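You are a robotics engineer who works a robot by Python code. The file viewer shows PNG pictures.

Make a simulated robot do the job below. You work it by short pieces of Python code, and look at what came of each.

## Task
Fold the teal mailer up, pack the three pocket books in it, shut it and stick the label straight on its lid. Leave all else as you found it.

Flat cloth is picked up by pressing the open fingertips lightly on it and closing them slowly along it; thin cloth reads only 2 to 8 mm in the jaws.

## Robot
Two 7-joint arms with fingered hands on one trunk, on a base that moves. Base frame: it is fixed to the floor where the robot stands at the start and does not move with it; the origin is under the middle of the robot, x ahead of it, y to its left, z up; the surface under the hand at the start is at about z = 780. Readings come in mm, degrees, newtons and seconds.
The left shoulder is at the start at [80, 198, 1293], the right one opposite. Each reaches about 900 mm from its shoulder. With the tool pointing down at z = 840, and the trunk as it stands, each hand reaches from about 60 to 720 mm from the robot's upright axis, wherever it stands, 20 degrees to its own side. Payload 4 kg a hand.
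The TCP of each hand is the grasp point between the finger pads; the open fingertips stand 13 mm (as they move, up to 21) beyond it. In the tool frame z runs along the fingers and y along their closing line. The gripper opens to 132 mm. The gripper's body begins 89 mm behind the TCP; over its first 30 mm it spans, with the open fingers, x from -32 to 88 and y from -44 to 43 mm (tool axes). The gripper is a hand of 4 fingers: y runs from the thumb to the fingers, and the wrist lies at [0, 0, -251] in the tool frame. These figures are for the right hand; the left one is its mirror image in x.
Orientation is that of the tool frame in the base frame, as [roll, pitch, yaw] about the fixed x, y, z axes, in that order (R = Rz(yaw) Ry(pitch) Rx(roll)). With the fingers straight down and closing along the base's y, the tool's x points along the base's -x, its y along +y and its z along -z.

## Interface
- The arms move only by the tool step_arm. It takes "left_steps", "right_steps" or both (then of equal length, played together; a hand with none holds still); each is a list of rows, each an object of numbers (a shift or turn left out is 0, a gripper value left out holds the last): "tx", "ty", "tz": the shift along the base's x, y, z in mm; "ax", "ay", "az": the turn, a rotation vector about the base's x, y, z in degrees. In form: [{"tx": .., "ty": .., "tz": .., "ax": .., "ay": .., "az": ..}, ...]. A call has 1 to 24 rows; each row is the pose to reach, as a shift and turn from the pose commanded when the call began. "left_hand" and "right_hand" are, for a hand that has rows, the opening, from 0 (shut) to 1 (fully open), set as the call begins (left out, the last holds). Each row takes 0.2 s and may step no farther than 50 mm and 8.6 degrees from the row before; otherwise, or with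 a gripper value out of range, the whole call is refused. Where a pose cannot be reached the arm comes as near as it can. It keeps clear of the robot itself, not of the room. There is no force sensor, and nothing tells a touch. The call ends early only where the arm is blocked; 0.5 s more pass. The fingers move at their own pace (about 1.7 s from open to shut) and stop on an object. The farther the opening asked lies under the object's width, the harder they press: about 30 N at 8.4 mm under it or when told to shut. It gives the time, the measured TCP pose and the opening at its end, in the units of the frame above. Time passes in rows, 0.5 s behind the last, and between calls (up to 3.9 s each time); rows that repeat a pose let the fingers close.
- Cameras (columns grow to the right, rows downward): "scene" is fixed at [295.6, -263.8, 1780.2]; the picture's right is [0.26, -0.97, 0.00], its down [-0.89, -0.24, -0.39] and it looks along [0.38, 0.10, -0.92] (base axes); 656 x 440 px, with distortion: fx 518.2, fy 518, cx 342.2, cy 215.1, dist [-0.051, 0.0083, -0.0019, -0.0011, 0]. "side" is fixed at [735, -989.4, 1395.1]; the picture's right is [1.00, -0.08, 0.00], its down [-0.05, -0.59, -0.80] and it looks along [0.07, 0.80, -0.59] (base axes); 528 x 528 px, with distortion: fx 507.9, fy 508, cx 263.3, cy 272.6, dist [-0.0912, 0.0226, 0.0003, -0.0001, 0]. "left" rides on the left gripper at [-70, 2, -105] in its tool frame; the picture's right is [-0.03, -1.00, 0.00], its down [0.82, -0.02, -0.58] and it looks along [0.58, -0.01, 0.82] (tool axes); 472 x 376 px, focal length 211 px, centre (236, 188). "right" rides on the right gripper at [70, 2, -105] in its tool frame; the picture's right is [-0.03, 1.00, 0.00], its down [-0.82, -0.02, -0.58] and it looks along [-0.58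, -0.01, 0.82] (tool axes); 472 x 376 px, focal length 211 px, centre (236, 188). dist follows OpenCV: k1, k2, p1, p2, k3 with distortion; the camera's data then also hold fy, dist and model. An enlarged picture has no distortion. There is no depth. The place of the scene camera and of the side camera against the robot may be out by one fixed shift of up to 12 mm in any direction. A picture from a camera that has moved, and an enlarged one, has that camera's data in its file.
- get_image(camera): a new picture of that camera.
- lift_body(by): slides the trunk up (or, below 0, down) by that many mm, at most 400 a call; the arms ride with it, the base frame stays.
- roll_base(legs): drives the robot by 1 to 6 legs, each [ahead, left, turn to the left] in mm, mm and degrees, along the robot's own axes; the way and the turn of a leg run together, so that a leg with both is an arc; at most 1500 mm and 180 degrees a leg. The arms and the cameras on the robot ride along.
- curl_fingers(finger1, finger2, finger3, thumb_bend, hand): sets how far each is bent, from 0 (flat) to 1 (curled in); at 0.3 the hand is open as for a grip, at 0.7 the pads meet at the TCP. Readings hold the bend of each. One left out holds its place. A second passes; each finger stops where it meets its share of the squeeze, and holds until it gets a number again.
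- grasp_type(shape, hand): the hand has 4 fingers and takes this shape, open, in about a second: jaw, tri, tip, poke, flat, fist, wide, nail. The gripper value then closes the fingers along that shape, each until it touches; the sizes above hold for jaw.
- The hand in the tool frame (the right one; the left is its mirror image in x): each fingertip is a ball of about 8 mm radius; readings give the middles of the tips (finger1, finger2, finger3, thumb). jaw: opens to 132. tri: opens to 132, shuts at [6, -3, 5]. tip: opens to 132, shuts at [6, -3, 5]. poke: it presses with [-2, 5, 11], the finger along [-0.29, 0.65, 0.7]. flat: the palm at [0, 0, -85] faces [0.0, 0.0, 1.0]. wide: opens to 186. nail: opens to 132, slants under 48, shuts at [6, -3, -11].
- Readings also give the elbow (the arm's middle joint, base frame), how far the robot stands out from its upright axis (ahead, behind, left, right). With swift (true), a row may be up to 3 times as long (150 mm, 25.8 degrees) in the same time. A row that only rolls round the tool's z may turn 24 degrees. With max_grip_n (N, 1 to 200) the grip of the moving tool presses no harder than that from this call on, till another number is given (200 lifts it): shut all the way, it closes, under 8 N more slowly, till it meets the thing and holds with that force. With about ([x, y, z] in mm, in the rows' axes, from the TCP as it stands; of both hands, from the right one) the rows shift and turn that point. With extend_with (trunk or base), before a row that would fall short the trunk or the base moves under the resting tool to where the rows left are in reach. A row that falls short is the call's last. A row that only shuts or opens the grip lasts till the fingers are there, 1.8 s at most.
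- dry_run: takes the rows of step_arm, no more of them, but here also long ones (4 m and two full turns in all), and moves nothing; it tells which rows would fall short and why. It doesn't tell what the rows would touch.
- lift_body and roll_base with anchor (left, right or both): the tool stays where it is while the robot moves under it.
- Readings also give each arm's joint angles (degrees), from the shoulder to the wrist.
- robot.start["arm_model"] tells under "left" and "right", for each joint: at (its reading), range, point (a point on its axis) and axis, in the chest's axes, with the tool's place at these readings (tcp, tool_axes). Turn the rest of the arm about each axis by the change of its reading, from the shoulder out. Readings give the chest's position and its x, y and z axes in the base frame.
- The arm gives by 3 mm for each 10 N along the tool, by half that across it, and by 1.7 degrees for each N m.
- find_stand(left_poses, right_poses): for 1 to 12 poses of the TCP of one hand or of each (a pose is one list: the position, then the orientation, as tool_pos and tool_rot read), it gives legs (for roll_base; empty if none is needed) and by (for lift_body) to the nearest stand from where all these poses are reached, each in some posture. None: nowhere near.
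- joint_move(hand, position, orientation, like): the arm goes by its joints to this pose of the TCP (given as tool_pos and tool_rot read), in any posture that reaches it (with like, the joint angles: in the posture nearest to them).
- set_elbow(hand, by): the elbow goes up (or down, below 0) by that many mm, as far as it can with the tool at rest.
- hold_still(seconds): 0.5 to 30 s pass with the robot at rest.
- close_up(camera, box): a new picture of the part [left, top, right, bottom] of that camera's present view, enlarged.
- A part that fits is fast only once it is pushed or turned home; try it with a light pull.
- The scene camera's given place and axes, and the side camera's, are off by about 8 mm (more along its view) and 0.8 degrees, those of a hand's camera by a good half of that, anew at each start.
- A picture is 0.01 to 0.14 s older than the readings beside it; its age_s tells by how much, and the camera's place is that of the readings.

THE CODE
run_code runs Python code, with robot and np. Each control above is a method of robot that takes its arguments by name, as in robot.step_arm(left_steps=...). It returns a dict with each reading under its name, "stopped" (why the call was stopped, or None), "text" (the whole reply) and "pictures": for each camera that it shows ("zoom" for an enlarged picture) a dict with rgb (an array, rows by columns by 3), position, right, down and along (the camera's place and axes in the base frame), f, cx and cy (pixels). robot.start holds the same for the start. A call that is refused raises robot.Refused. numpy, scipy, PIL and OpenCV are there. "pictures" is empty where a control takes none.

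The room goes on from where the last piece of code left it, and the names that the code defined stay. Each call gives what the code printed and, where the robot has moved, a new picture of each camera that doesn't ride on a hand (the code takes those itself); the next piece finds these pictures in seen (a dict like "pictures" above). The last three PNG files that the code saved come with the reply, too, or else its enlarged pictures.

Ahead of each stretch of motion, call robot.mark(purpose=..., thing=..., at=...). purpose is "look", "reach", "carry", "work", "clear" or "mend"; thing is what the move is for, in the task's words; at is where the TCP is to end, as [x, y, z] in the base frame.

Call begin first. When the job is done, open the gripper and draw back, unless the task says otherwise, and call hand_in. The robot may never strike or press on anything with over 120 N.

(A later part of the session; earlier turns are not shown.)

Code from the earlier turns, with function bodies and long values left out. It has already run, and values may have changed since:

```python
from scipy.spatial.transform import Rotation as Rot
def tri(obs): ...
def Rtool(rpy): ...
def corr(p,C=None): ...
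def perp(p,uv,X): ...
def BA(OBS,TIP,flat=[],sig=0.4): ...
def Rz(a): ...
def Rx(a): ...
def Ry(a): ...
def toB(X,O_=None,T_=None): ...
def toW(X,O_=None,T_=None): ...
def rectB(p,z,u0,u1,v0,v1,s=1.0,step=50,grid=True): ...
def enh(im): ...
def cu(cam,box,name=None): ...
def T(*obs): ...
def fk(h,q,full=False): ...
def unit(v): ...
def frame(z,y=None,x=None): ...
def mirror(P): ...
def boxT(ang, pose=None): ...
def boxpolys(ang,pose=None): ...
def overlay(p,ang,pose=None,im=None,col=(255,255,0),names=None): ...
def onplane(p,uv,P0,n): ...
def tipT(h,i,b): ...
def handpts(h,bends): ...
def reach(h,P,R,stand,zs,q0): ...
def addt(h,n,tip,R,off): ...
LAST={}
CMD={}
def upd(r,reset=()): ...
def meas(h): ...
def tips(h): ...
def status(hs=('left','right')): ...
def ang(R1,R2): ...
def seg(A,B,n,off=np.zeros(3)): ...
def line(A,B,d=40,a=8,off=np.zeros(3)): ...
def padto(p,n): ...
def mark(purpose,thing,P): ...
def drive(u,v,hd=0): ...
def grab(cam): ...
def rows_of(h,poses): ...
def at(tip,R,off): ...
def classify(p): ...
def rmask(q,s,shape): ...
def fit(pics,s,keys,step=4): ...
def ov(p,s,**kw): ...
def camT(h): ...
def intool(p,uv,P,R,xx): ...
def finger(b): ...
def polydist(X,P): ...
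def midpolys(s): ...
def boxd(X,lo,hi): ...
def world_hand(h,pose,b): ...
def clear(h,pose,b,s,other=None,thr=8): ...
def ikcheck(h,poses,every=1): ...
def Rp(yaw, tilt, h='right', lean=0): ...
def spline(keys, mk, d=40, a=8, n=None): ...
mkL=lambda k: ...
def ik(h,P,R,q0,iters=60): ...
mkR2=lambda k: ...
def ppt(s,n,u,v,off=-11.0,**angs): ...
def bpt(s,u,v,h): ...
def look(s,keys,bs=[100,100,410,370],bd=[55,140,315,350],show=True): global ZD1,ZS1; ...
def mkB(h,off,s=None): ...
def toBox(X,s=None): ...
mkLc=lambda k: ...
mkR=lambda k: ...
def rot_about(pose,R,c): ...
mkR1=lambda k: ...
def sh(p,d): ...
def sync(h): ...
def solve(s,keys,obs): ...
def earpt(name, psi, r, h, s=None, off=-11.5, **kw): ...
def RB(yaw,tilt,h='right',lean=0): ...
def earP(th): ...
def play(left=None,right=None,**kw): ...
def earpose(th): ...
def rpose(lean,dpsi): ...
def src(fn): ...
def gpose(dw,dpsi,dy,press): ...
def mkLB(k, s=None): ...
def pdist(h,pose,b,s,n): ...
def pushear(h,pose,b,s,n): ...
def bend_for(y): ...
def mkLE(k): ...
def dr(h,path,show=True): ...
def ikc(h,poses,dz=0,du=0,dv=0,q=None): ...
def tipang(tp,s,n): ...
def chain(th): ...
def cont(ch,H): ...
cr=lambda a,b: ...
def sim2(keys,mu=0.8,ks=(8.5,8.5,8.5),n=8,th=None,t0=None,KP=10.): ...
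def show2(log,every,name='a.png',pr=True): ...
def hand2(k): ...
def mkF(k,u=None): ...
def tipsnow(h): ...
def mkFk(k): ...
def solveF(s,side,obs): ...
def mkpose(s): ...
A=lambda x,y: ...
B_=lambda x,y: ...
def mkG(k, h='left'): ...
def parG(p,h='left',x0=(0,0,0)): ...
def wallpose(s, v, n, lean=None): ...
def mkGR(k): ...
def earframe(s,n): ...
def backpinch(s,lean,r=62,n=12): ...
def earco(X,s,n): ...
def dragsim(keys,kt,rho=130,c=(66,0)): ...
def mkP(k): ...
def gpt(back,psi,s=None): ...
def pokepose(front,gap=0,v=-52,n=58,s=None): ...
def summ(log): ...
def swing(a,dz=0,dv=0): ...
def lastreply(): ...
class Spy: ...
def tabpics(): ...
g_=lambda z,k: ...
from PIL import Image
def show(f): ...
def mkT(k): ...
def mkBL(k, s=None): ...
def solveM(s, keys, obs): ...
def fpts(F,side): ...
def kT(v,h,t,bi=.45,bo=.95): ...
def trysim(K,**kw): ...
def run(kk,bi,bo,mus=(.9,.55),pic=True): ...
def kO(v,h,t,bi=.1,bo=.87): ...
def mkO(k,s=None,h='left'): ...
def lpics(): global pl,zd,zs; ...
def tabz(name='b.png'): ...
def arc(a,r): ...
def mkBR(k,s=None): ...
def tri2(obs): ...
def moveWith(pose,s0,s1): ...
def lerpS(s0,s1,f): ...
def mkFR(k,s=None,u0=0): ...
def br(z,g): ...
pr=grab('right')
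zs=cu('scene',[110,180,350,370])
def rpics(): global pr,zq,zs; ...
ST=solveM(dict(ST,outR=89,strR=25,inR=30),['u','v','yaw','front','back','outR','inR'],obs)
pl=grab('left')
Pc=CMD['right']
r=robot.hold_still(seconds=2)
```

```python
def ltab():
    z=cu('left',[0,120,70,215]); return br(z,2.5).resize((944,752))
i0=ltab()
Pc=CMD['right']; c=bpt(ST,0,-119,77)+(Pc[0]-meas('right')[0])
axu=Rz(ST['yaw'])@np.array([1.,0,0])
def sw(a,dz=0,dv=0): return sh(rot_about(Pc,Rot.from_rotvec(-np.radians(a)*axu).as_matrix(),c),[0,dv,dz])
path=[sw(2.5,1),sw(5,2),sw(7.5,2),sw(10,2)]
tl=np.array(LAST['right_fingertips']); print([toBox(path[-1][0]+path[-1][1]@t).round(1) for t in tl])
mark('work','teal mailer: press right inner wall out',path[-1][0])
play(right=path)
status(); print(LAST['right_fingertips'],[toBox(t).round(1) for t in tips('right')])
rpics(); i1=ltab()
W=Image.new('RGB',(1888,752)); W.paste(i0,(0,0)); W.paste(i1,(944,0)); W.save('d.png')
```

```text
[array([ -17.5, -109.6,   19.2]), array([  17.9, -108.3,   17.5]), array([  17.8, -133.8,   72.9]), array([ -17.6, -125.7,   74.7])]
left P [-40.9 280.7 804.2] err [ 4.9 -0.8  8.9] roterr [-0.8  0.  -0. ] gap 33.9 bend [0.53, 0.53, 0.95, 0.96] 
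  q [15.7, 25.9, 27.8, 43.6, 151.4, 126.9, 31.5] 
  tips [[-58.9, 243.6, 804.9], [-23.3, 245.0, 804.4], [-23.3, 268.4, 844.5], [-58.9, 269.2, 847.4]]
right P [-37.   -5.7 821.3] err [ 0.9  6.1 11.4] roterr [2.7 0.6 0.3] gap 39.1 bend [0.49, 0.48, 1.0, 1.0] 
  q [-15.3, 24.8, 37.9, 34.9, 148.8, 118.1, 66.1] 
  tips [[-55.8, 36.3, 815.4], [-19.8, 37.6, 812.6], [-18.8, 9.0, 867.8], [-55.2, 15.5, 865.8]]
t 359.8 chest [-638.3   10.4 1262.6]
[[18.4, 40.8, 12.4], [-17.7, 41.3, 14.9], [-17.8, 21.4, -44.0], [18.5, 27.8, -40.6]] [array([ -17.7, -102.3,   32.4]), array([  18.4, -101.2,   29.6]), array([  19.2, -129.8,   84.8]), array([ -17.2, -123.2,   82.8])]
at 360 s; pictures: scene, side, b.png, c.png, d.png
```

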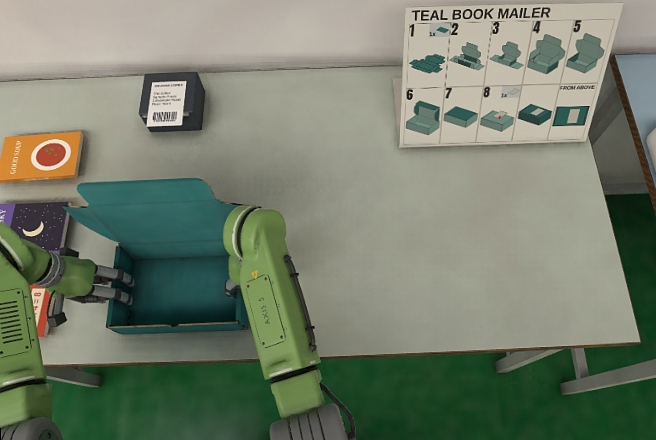

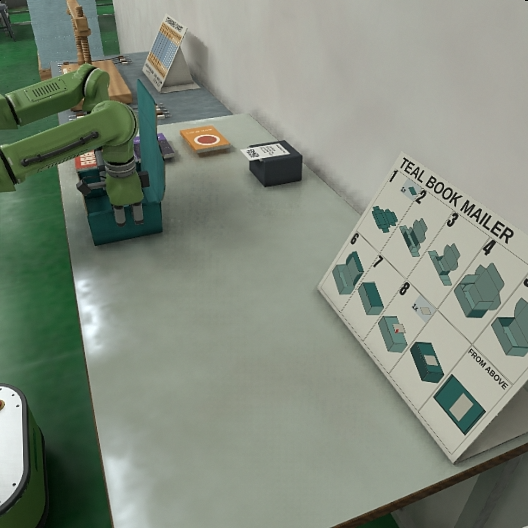

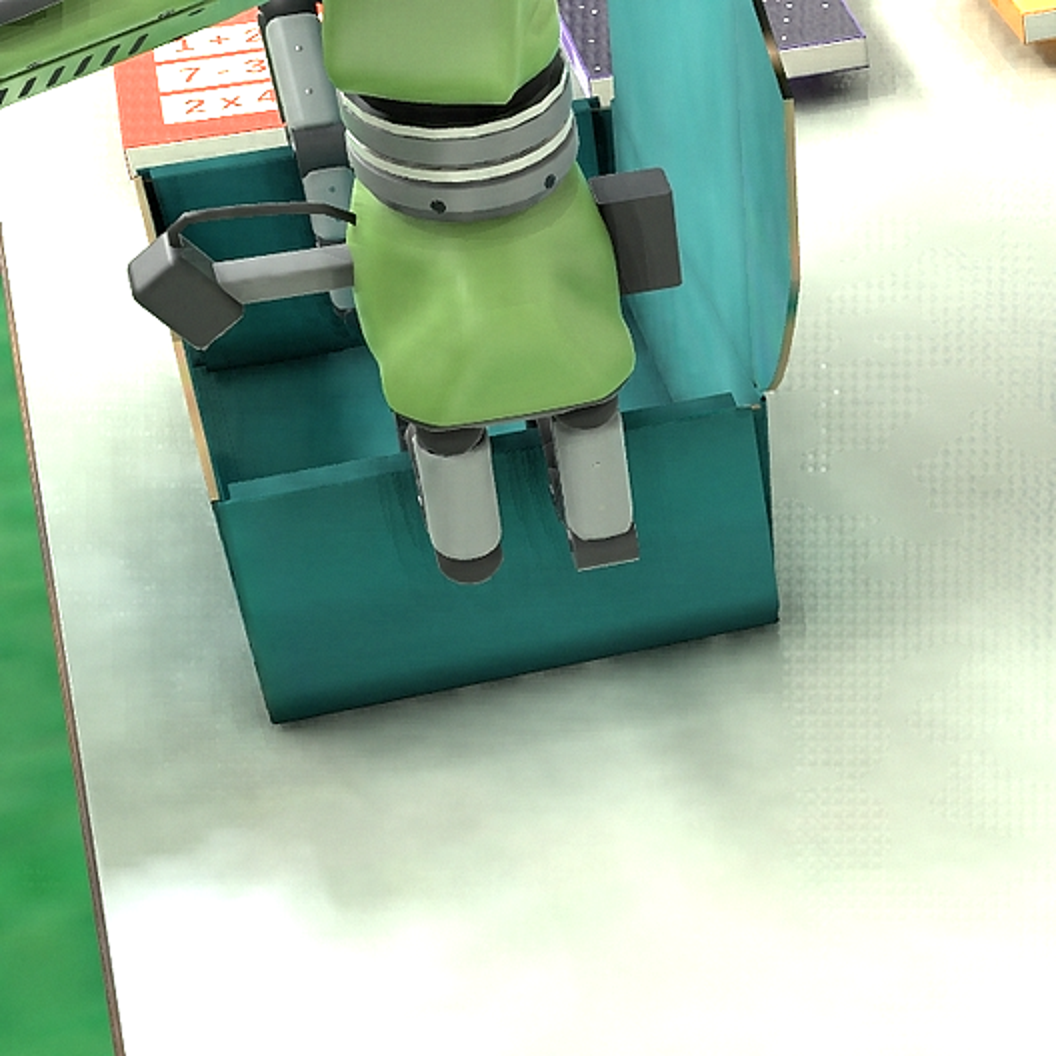

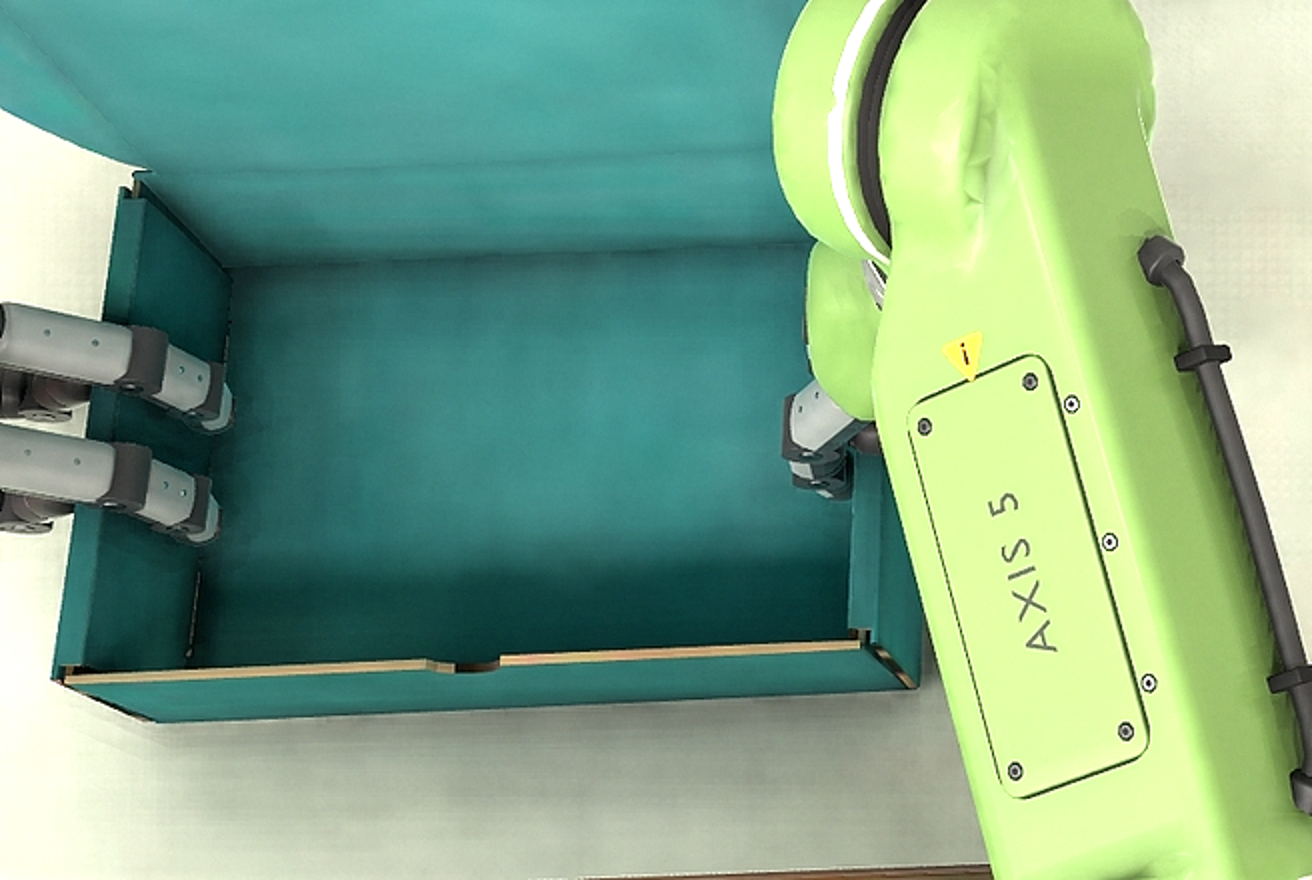

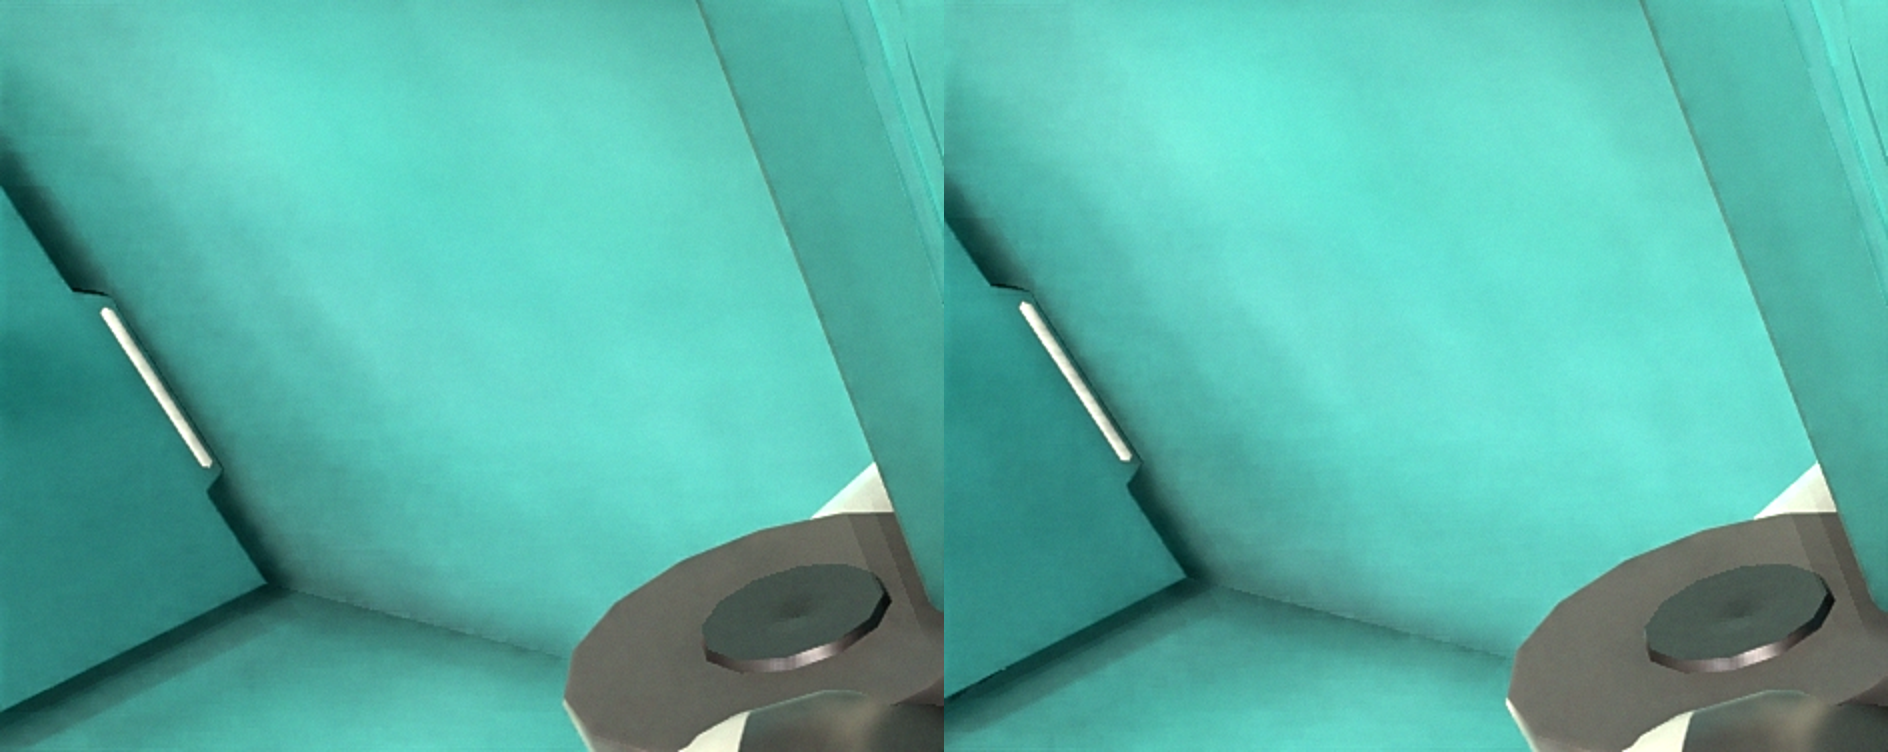

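```python
Pc=CMD['right']
play(right=[sh(Pc,[0,0.5,4]),sh(Pc,[0,1.5,8]),sh(Pc,[0,1.5,9])])
status(); print(LAST['right_fingertips'],[toBox(t).round(1) for t in tips('right')])
rpics(); i2=ltab()
W=Image.new('RGB',(1888,752)); W.paste(i1,(0,0)); W.paste(i2,(944,0)); W.save('d.png'); br(pr,1.4).resize((1416,1128)).save('e.png'); br(zs,1.8).resize((1312,880)).save('f.png')
```

```text
left P [-40.8 280.7 804.1] err [ 5.  -0.8  8.8] roterr [-0.8 -0.1 -0.1] gap 33.9 bend [0.53, 0.53, 0.95, 0.96] 
  q [15.7, 25.7, 28.0, 43.8, 151.3, 127.1, 31.4] 
  tips [[-58.9, 243.6, 804.8], [-23.3, 245.0, 804.3], [-23.3, 268.4, 844.5], [-58.9, 269.2, 847.3]]
right P [-37.4  -3.8 826.9] err [0.5 6.5 8. ] roterr [ 1.6  0.8 -0.2] gap 35.5 bend [0.5, 0.49, 1.0, 0.98] 
  q [-15.8, 25.0, 38.6, 34.6, 147.1, 119.5, 66.2] 
  tips [[-55.8, 35.8, 819.7], [-19.3, 37.0, 817.0], [-19.0, 11.6, 873.1], [-54.1, 18.1, 867.2]]
t 360.8 chest [-636.4   11.  1262.9]
[[18.2, 38.3, 12.6], [-18.3, 39.1, 14.9], [-17.8, 21.4, -44.0], [17.2, 27.0, -36.8]] [array([ -17.6, -102.8,   36.7]), array([  18.9, -101.8,   34. ]), array([  19.1, -127.2,   90.1]), array([ -16. , -120.5,   84.2])]
at 361 s; pictures: scene, side, d.png, e.png, f.png
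```

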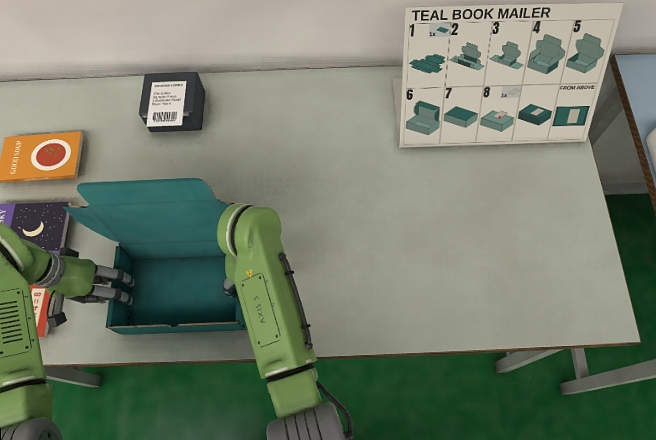

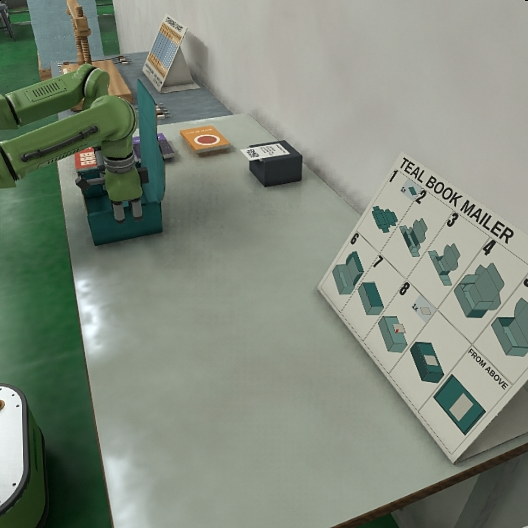

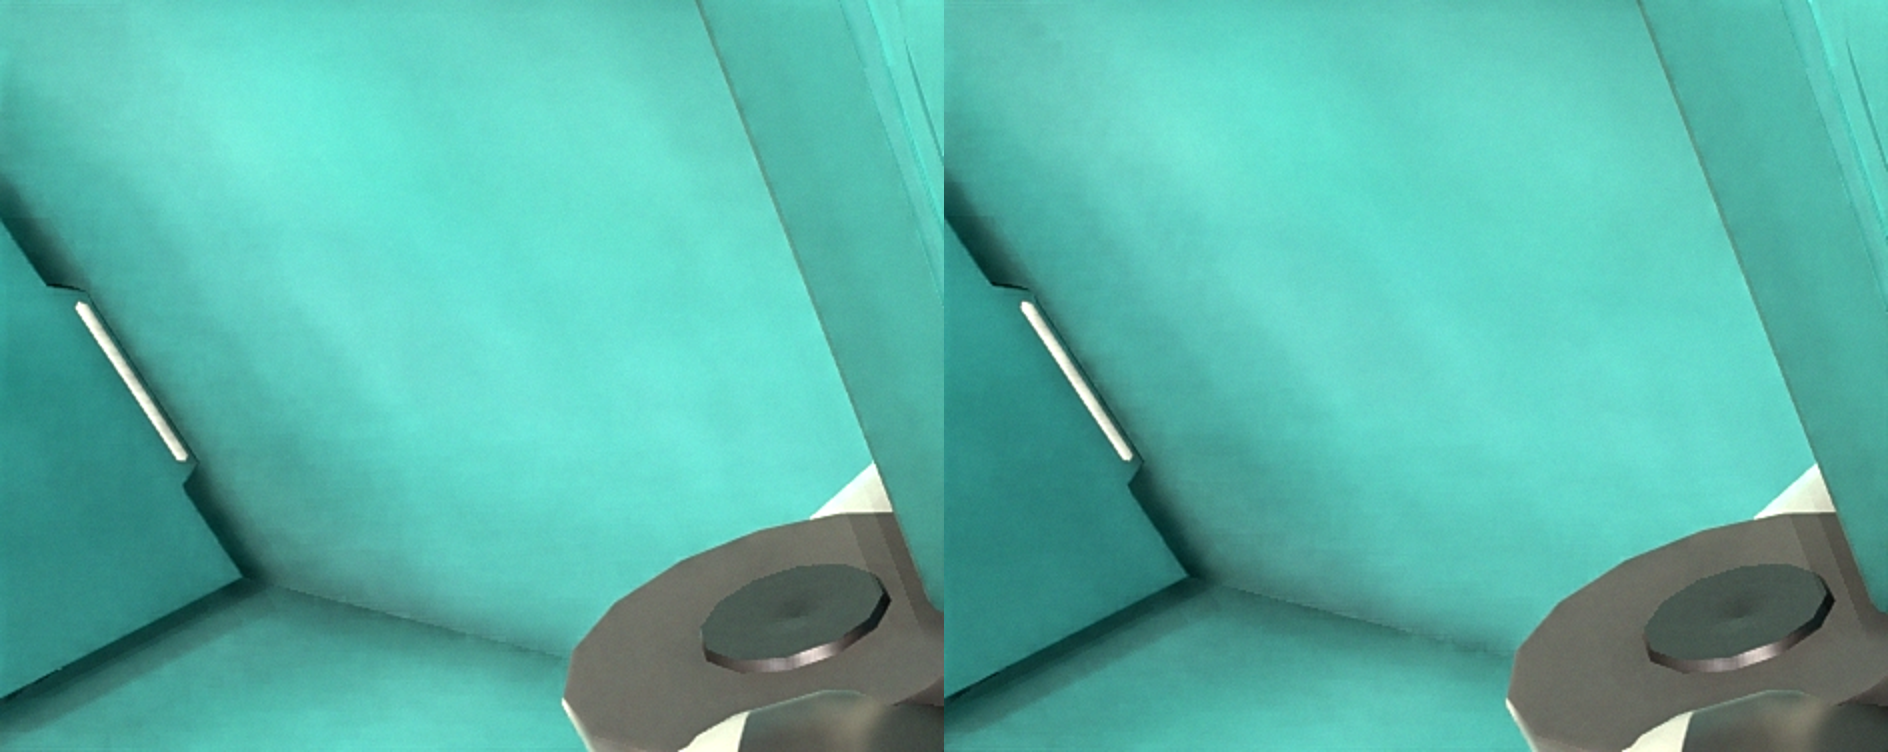

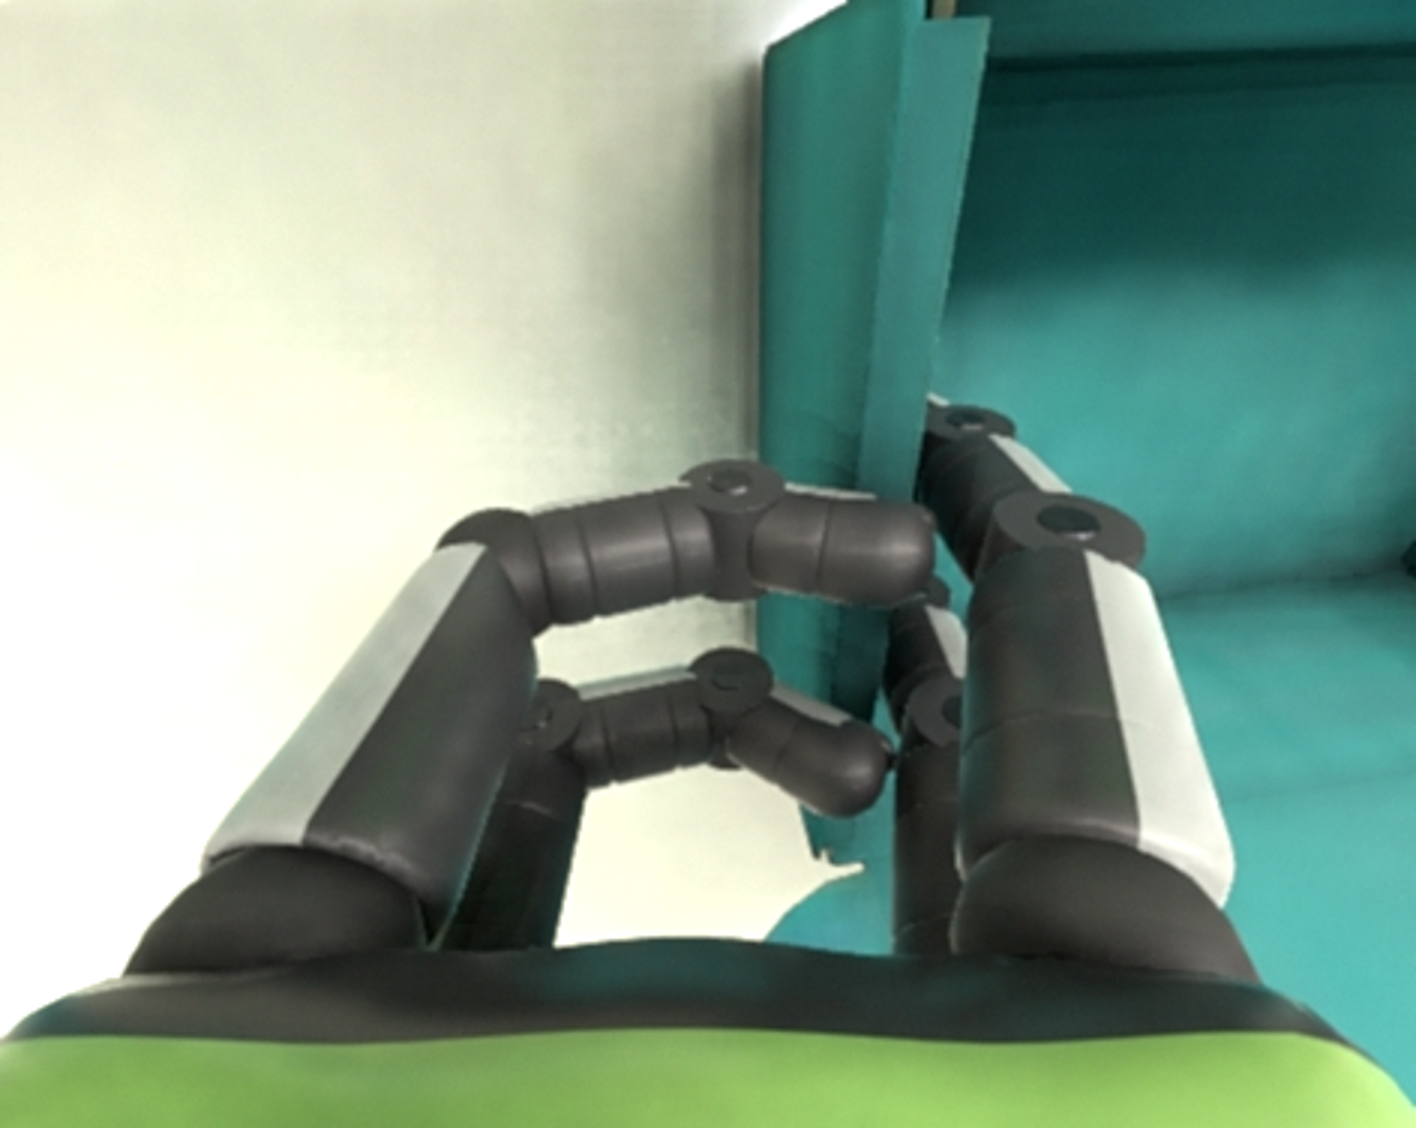

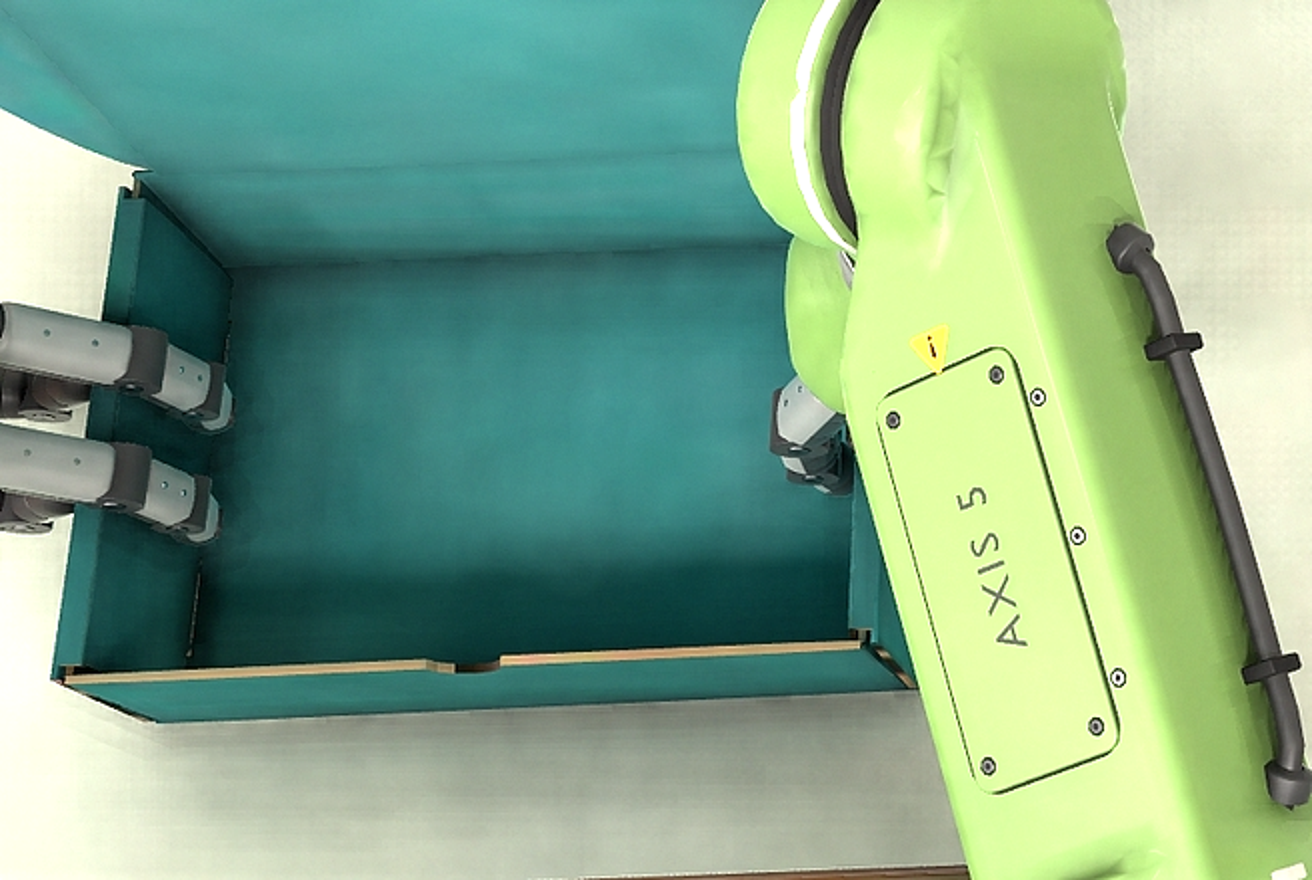

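```python
r=robot.curl_fingers(finger3=.83,thumb_bend=.83,hand='right'); upd(r); print(LAST['right_bend'])
status(('right',)); print([toBox(t).round(1) for t in tips('right')])
ez=meas('right')[0][2]-CMD['right'][0][2]; print('ez',ez)
Pc=CMD['right']; dz=max(0,min(ez,10))
if dz>1.5: play(right=[sh(Pc,[0,0,dz/2]),sh(Pc,[0,0,dz])])
status(); print(LAST['right_fingertips'],[toBox(t).round(1) for t in tips('right')])
rpics(); i3=ltab()
W=Image.new('RGB',(1888,752)); W.paste(i2,(0,0)); W.paste(i3,(944,0)); W.save('d.png'); br(pr,1.4).resize((1416,1128)).save('e.png'); br(zs,1.8).resize((1312,880)).save('f.png')
```

```text
[0.47, 0.46, 0.86, 0.77]
right P [-37.6  -8.  820.6] err [0.3 2.3 1.7] roterr [ 1.   0.9 -0.4] gap 25.4 bend [0.47, 0.46, 0.86, 0.77] 
  q [-15.9, 24.7, 38.3, 34.7, 146.8, 118.9, 66.6] 
  tips [[-55.6, 36.3, 814.6], [-19.5, 37.7, 811.6], [-19.0, 4.4, 842.0], [-55.5, -0.8, 828.5]]
t 362.1 chest [-635.     9.4 1262.2]
[array([ -17.4, -102.3,   31.6]), array([  18.7, -101.1,   28.6]), array([  19. , -134.4,   59. ]), array([ -17.6, -139.4,   45.5])]
ez 1.6753317817842799
left P [-40.9 280.6 804.1] err [ 5.  -0.9  8.8] roterr [-0.8 -0.2 -0.1] gap 33.9 bend [0.53, 0.53, 0.95, 0.96] 
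  q [15.8, 25.3, 28.3, 44.1, 151.3, 127.2, 31.2] 
  tips [[-58.9, 243.5, 804.7], [-23.3, 244.9, 804.3], [-23.4, 269.6, 844.4], [-59.0, 269.2, 847.2]]
right P [-36.8  -7.1 820. ] err [ 1.1  3.2 -0.6] roterr [ 0.9  0.8 -0.4] gap 23.5 bend [0.47, 0.46, 0.83, 0.87] 
  q [-16.0, 24.4, 38.6, 34.8, 146.4, 119.1, 66.7] 
  tips [[-54.8, 37.2, 813.9], [-18.7, 38.6, 811.0], [-18.6, 3.3, 835.6], [-54.2, 5.4, 834.2]]
t 362.8 chest [-634.9    9.5 1262.4]
[[18.0, 43.2, 11.6], [-18.1, 44.4, 14.2], [-17.9, 12.3, -14.5], [17.7, 14.1, -12.3]] [array([ -16.6, -101.4,   30.9]), array([  19.5, -100.2,   28. ]), array([  19.4, -135.5,   52.6]), array([ -16.2, -133.2,   51.2])]
at 363 s; pictures: scene, side, d.png, e.png, f.png
```

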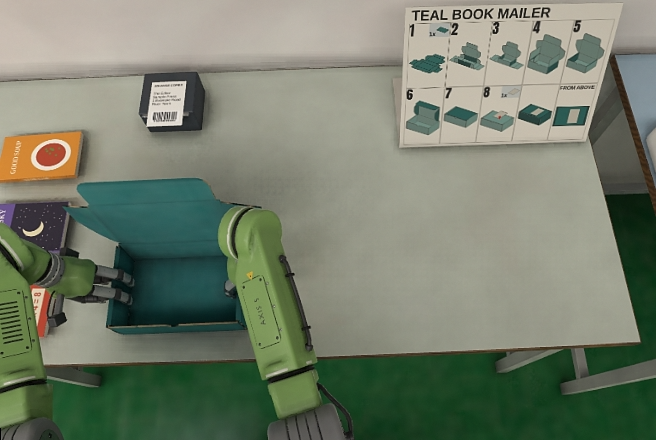

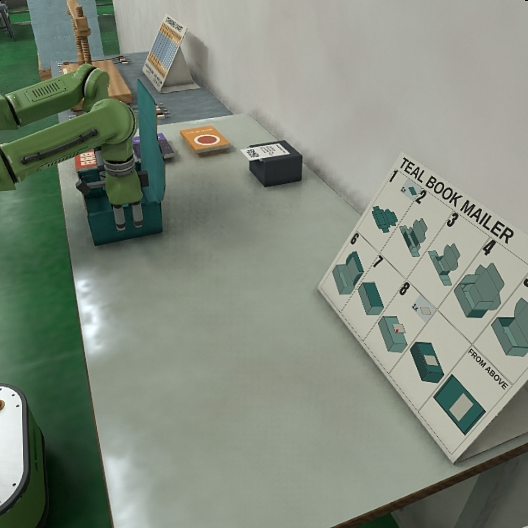

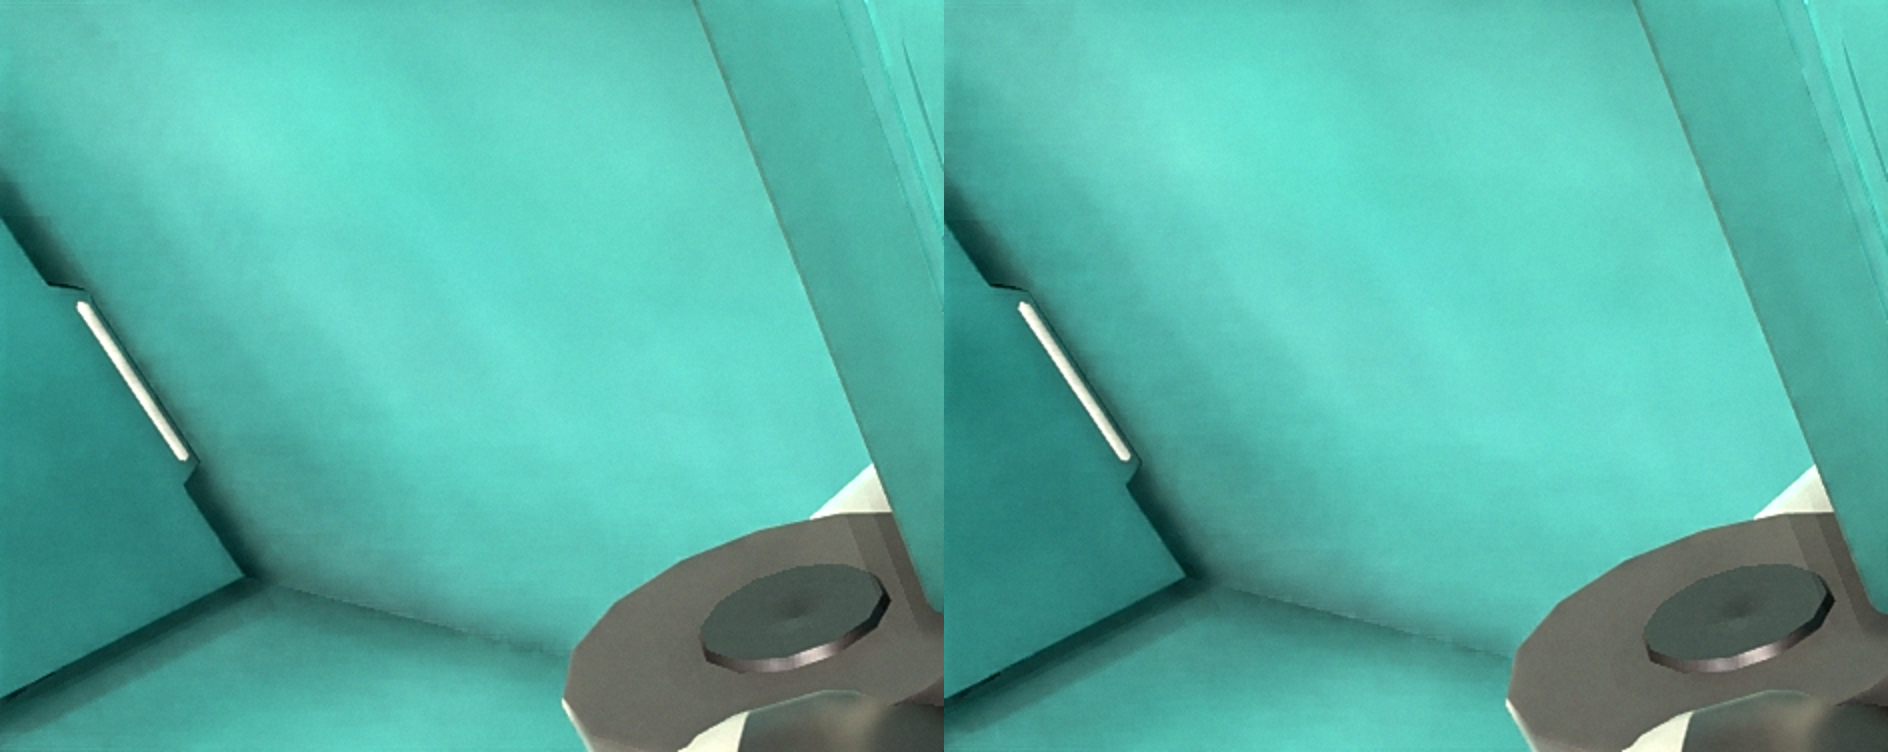

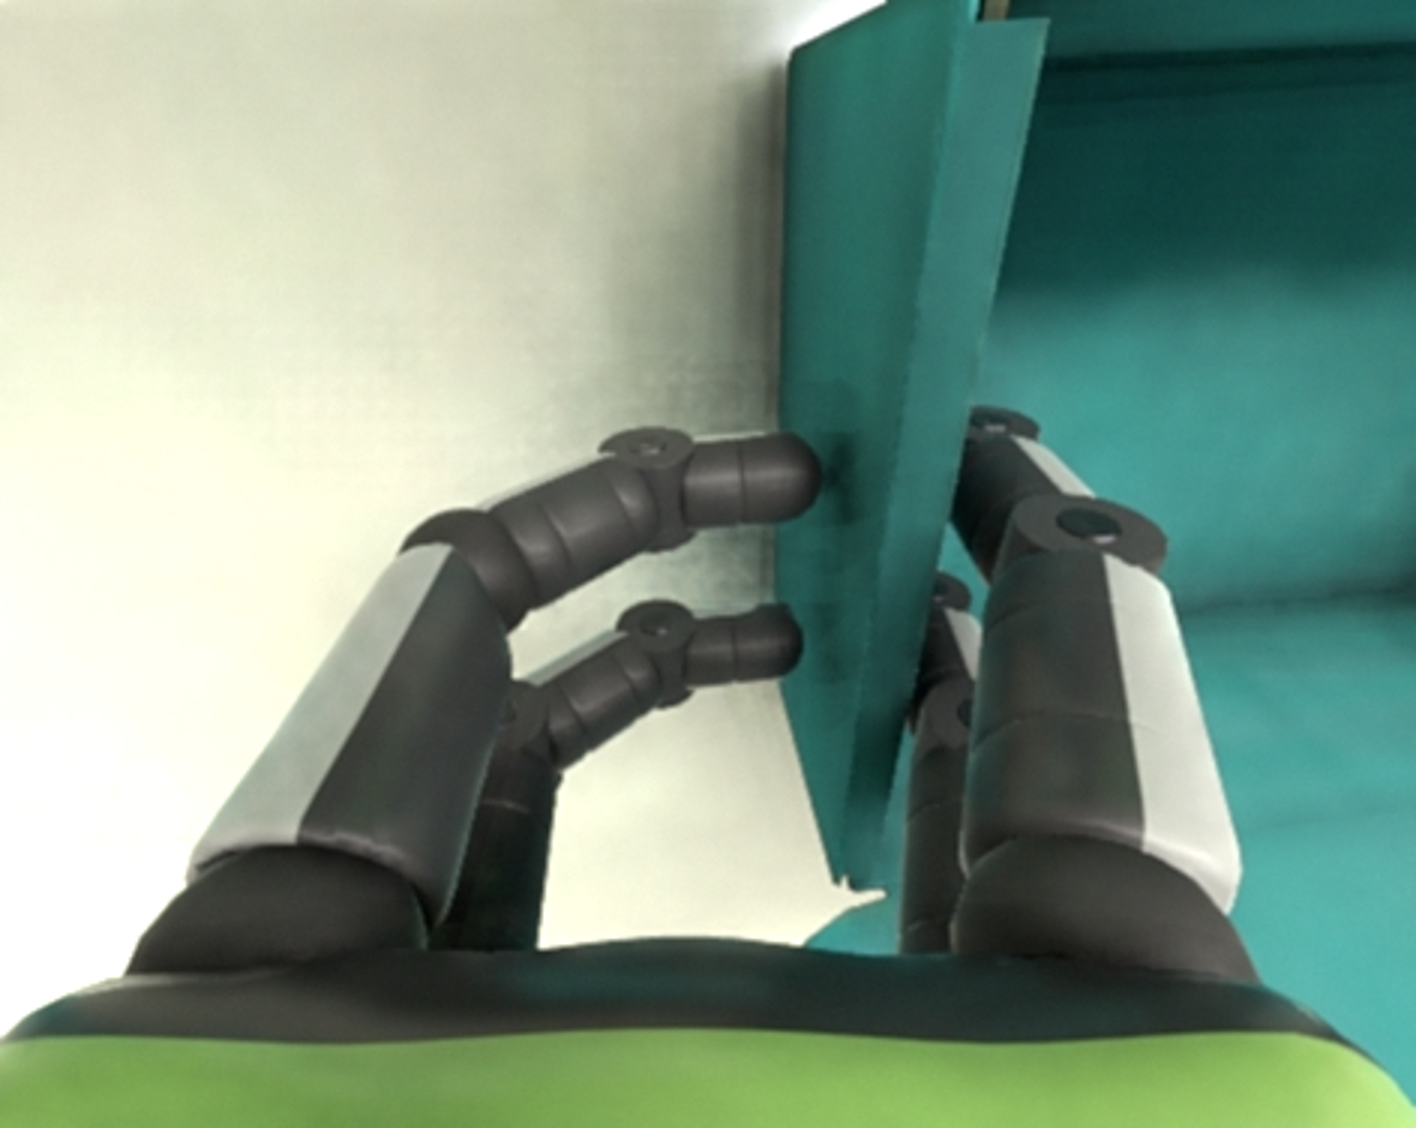

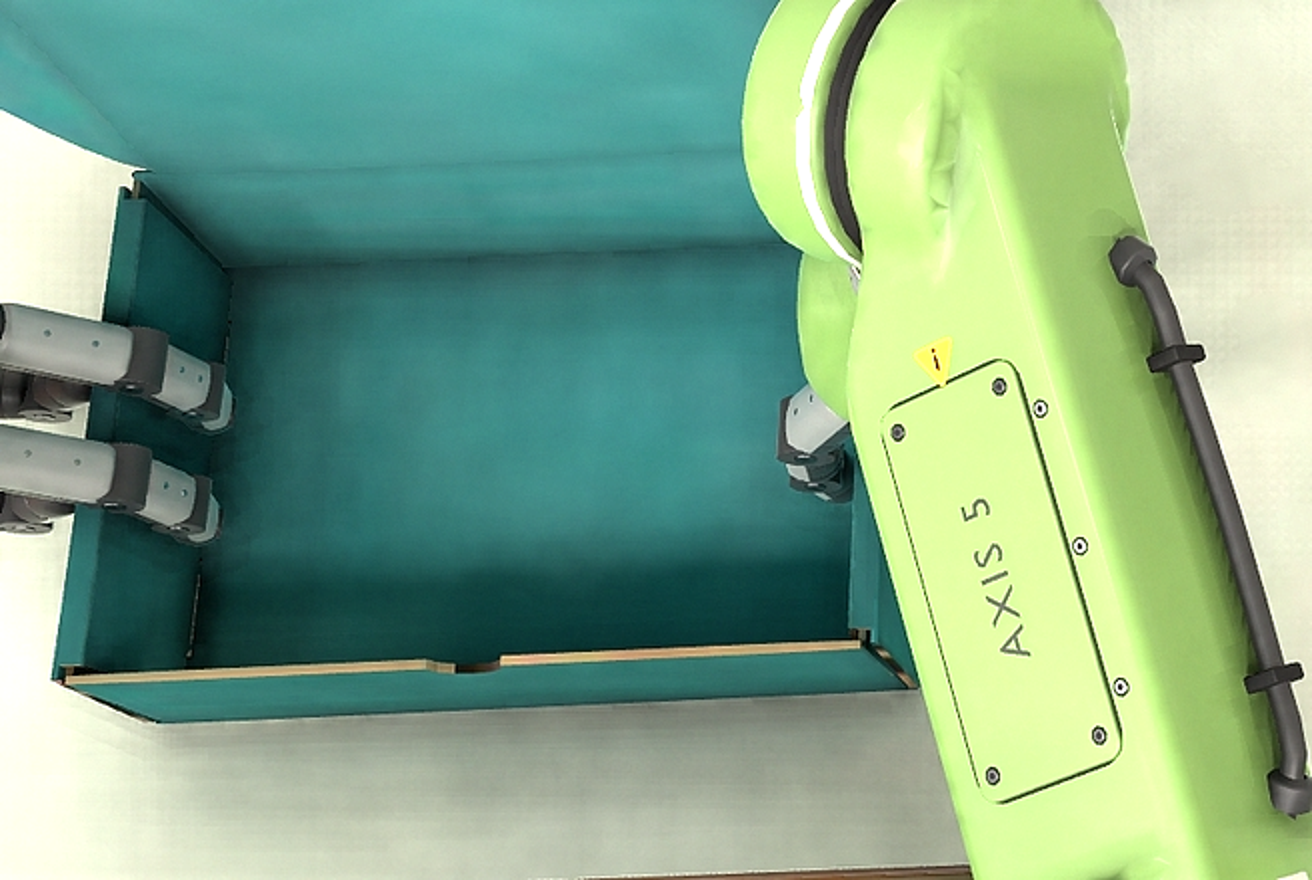

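```python
Pc=CMD['right']
mark('work','teal mailer: press right inner wall out',Pc[0]+[0,-10,2])
play(right=[sh(Pc,[0,-3,1]),sh(Pc,[0,-6.5,2]),sh(Pc,[0,-10,2.5])])
status(); print(LAST['right_fingertips'],[toBox(t).round(1) for t in tips('right')])
rpics(); i4=ltab()
W=Image.new('RGB',(1888,752)); W.paste(i3,(0,0)); W.paste(i4,(944,0)); W.save('d.png'); br(pr,1.4).resize((1416,1128)).save('e.png'); br(zs,1.8).resize((1312,880)).save('f.png')
```

```text
left P [-40.5 279.6 804.1] err [ 5.3 -1.9  8.8] roterr [-0.8 -0.2 -0.2] gap 33.9 bend [0.52, 0.53, 0.95, 0.96] 
  q [15.7, 25.2, 28.4, 44.2, 151.2, 127.3, 31.2] 
  tips [[-58.7, 242.5, 804.7], [-23.6, 243.4, 804.8], [-22.9, 267.4, 844.2], [-58.7, 268.1, 847.2]]
right P [-39.9 -14.1 821.6] err [-2.   6.2 -1.5] roterr [ 0.3  0.9 -0.1] gap 26.6 bend [0.45, 0.43, 0.83, 0.89] 
  q [-15.5, 23.6, 39.5, 35.0, 145.5, 119.9, 65.5] 
  tips [[-58.2, 34.9, 814.4], [-22.6, 36.2, 812.0], [-21.8, -3.4, 837.1], [-57.5, -0.4, 836.9]]
t 363.8 chest [-635.9   11.7 1262.7]
[[18.1, 47.9, 12.8], [-17.6, 48.9, 14.8], [-17.9, 12.3, -14.5], [17.8, 15.3, -13.4]] [array([ -20.1, -103.7,   31.4]), array([  15.6, -102.6,   29. ]), array([  16.2, -142.2,   54.1]), array([ -19.5, -139. ,   53.9])]
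at 364 s; pictures: scene, side, d.png, e.png, f.png
```

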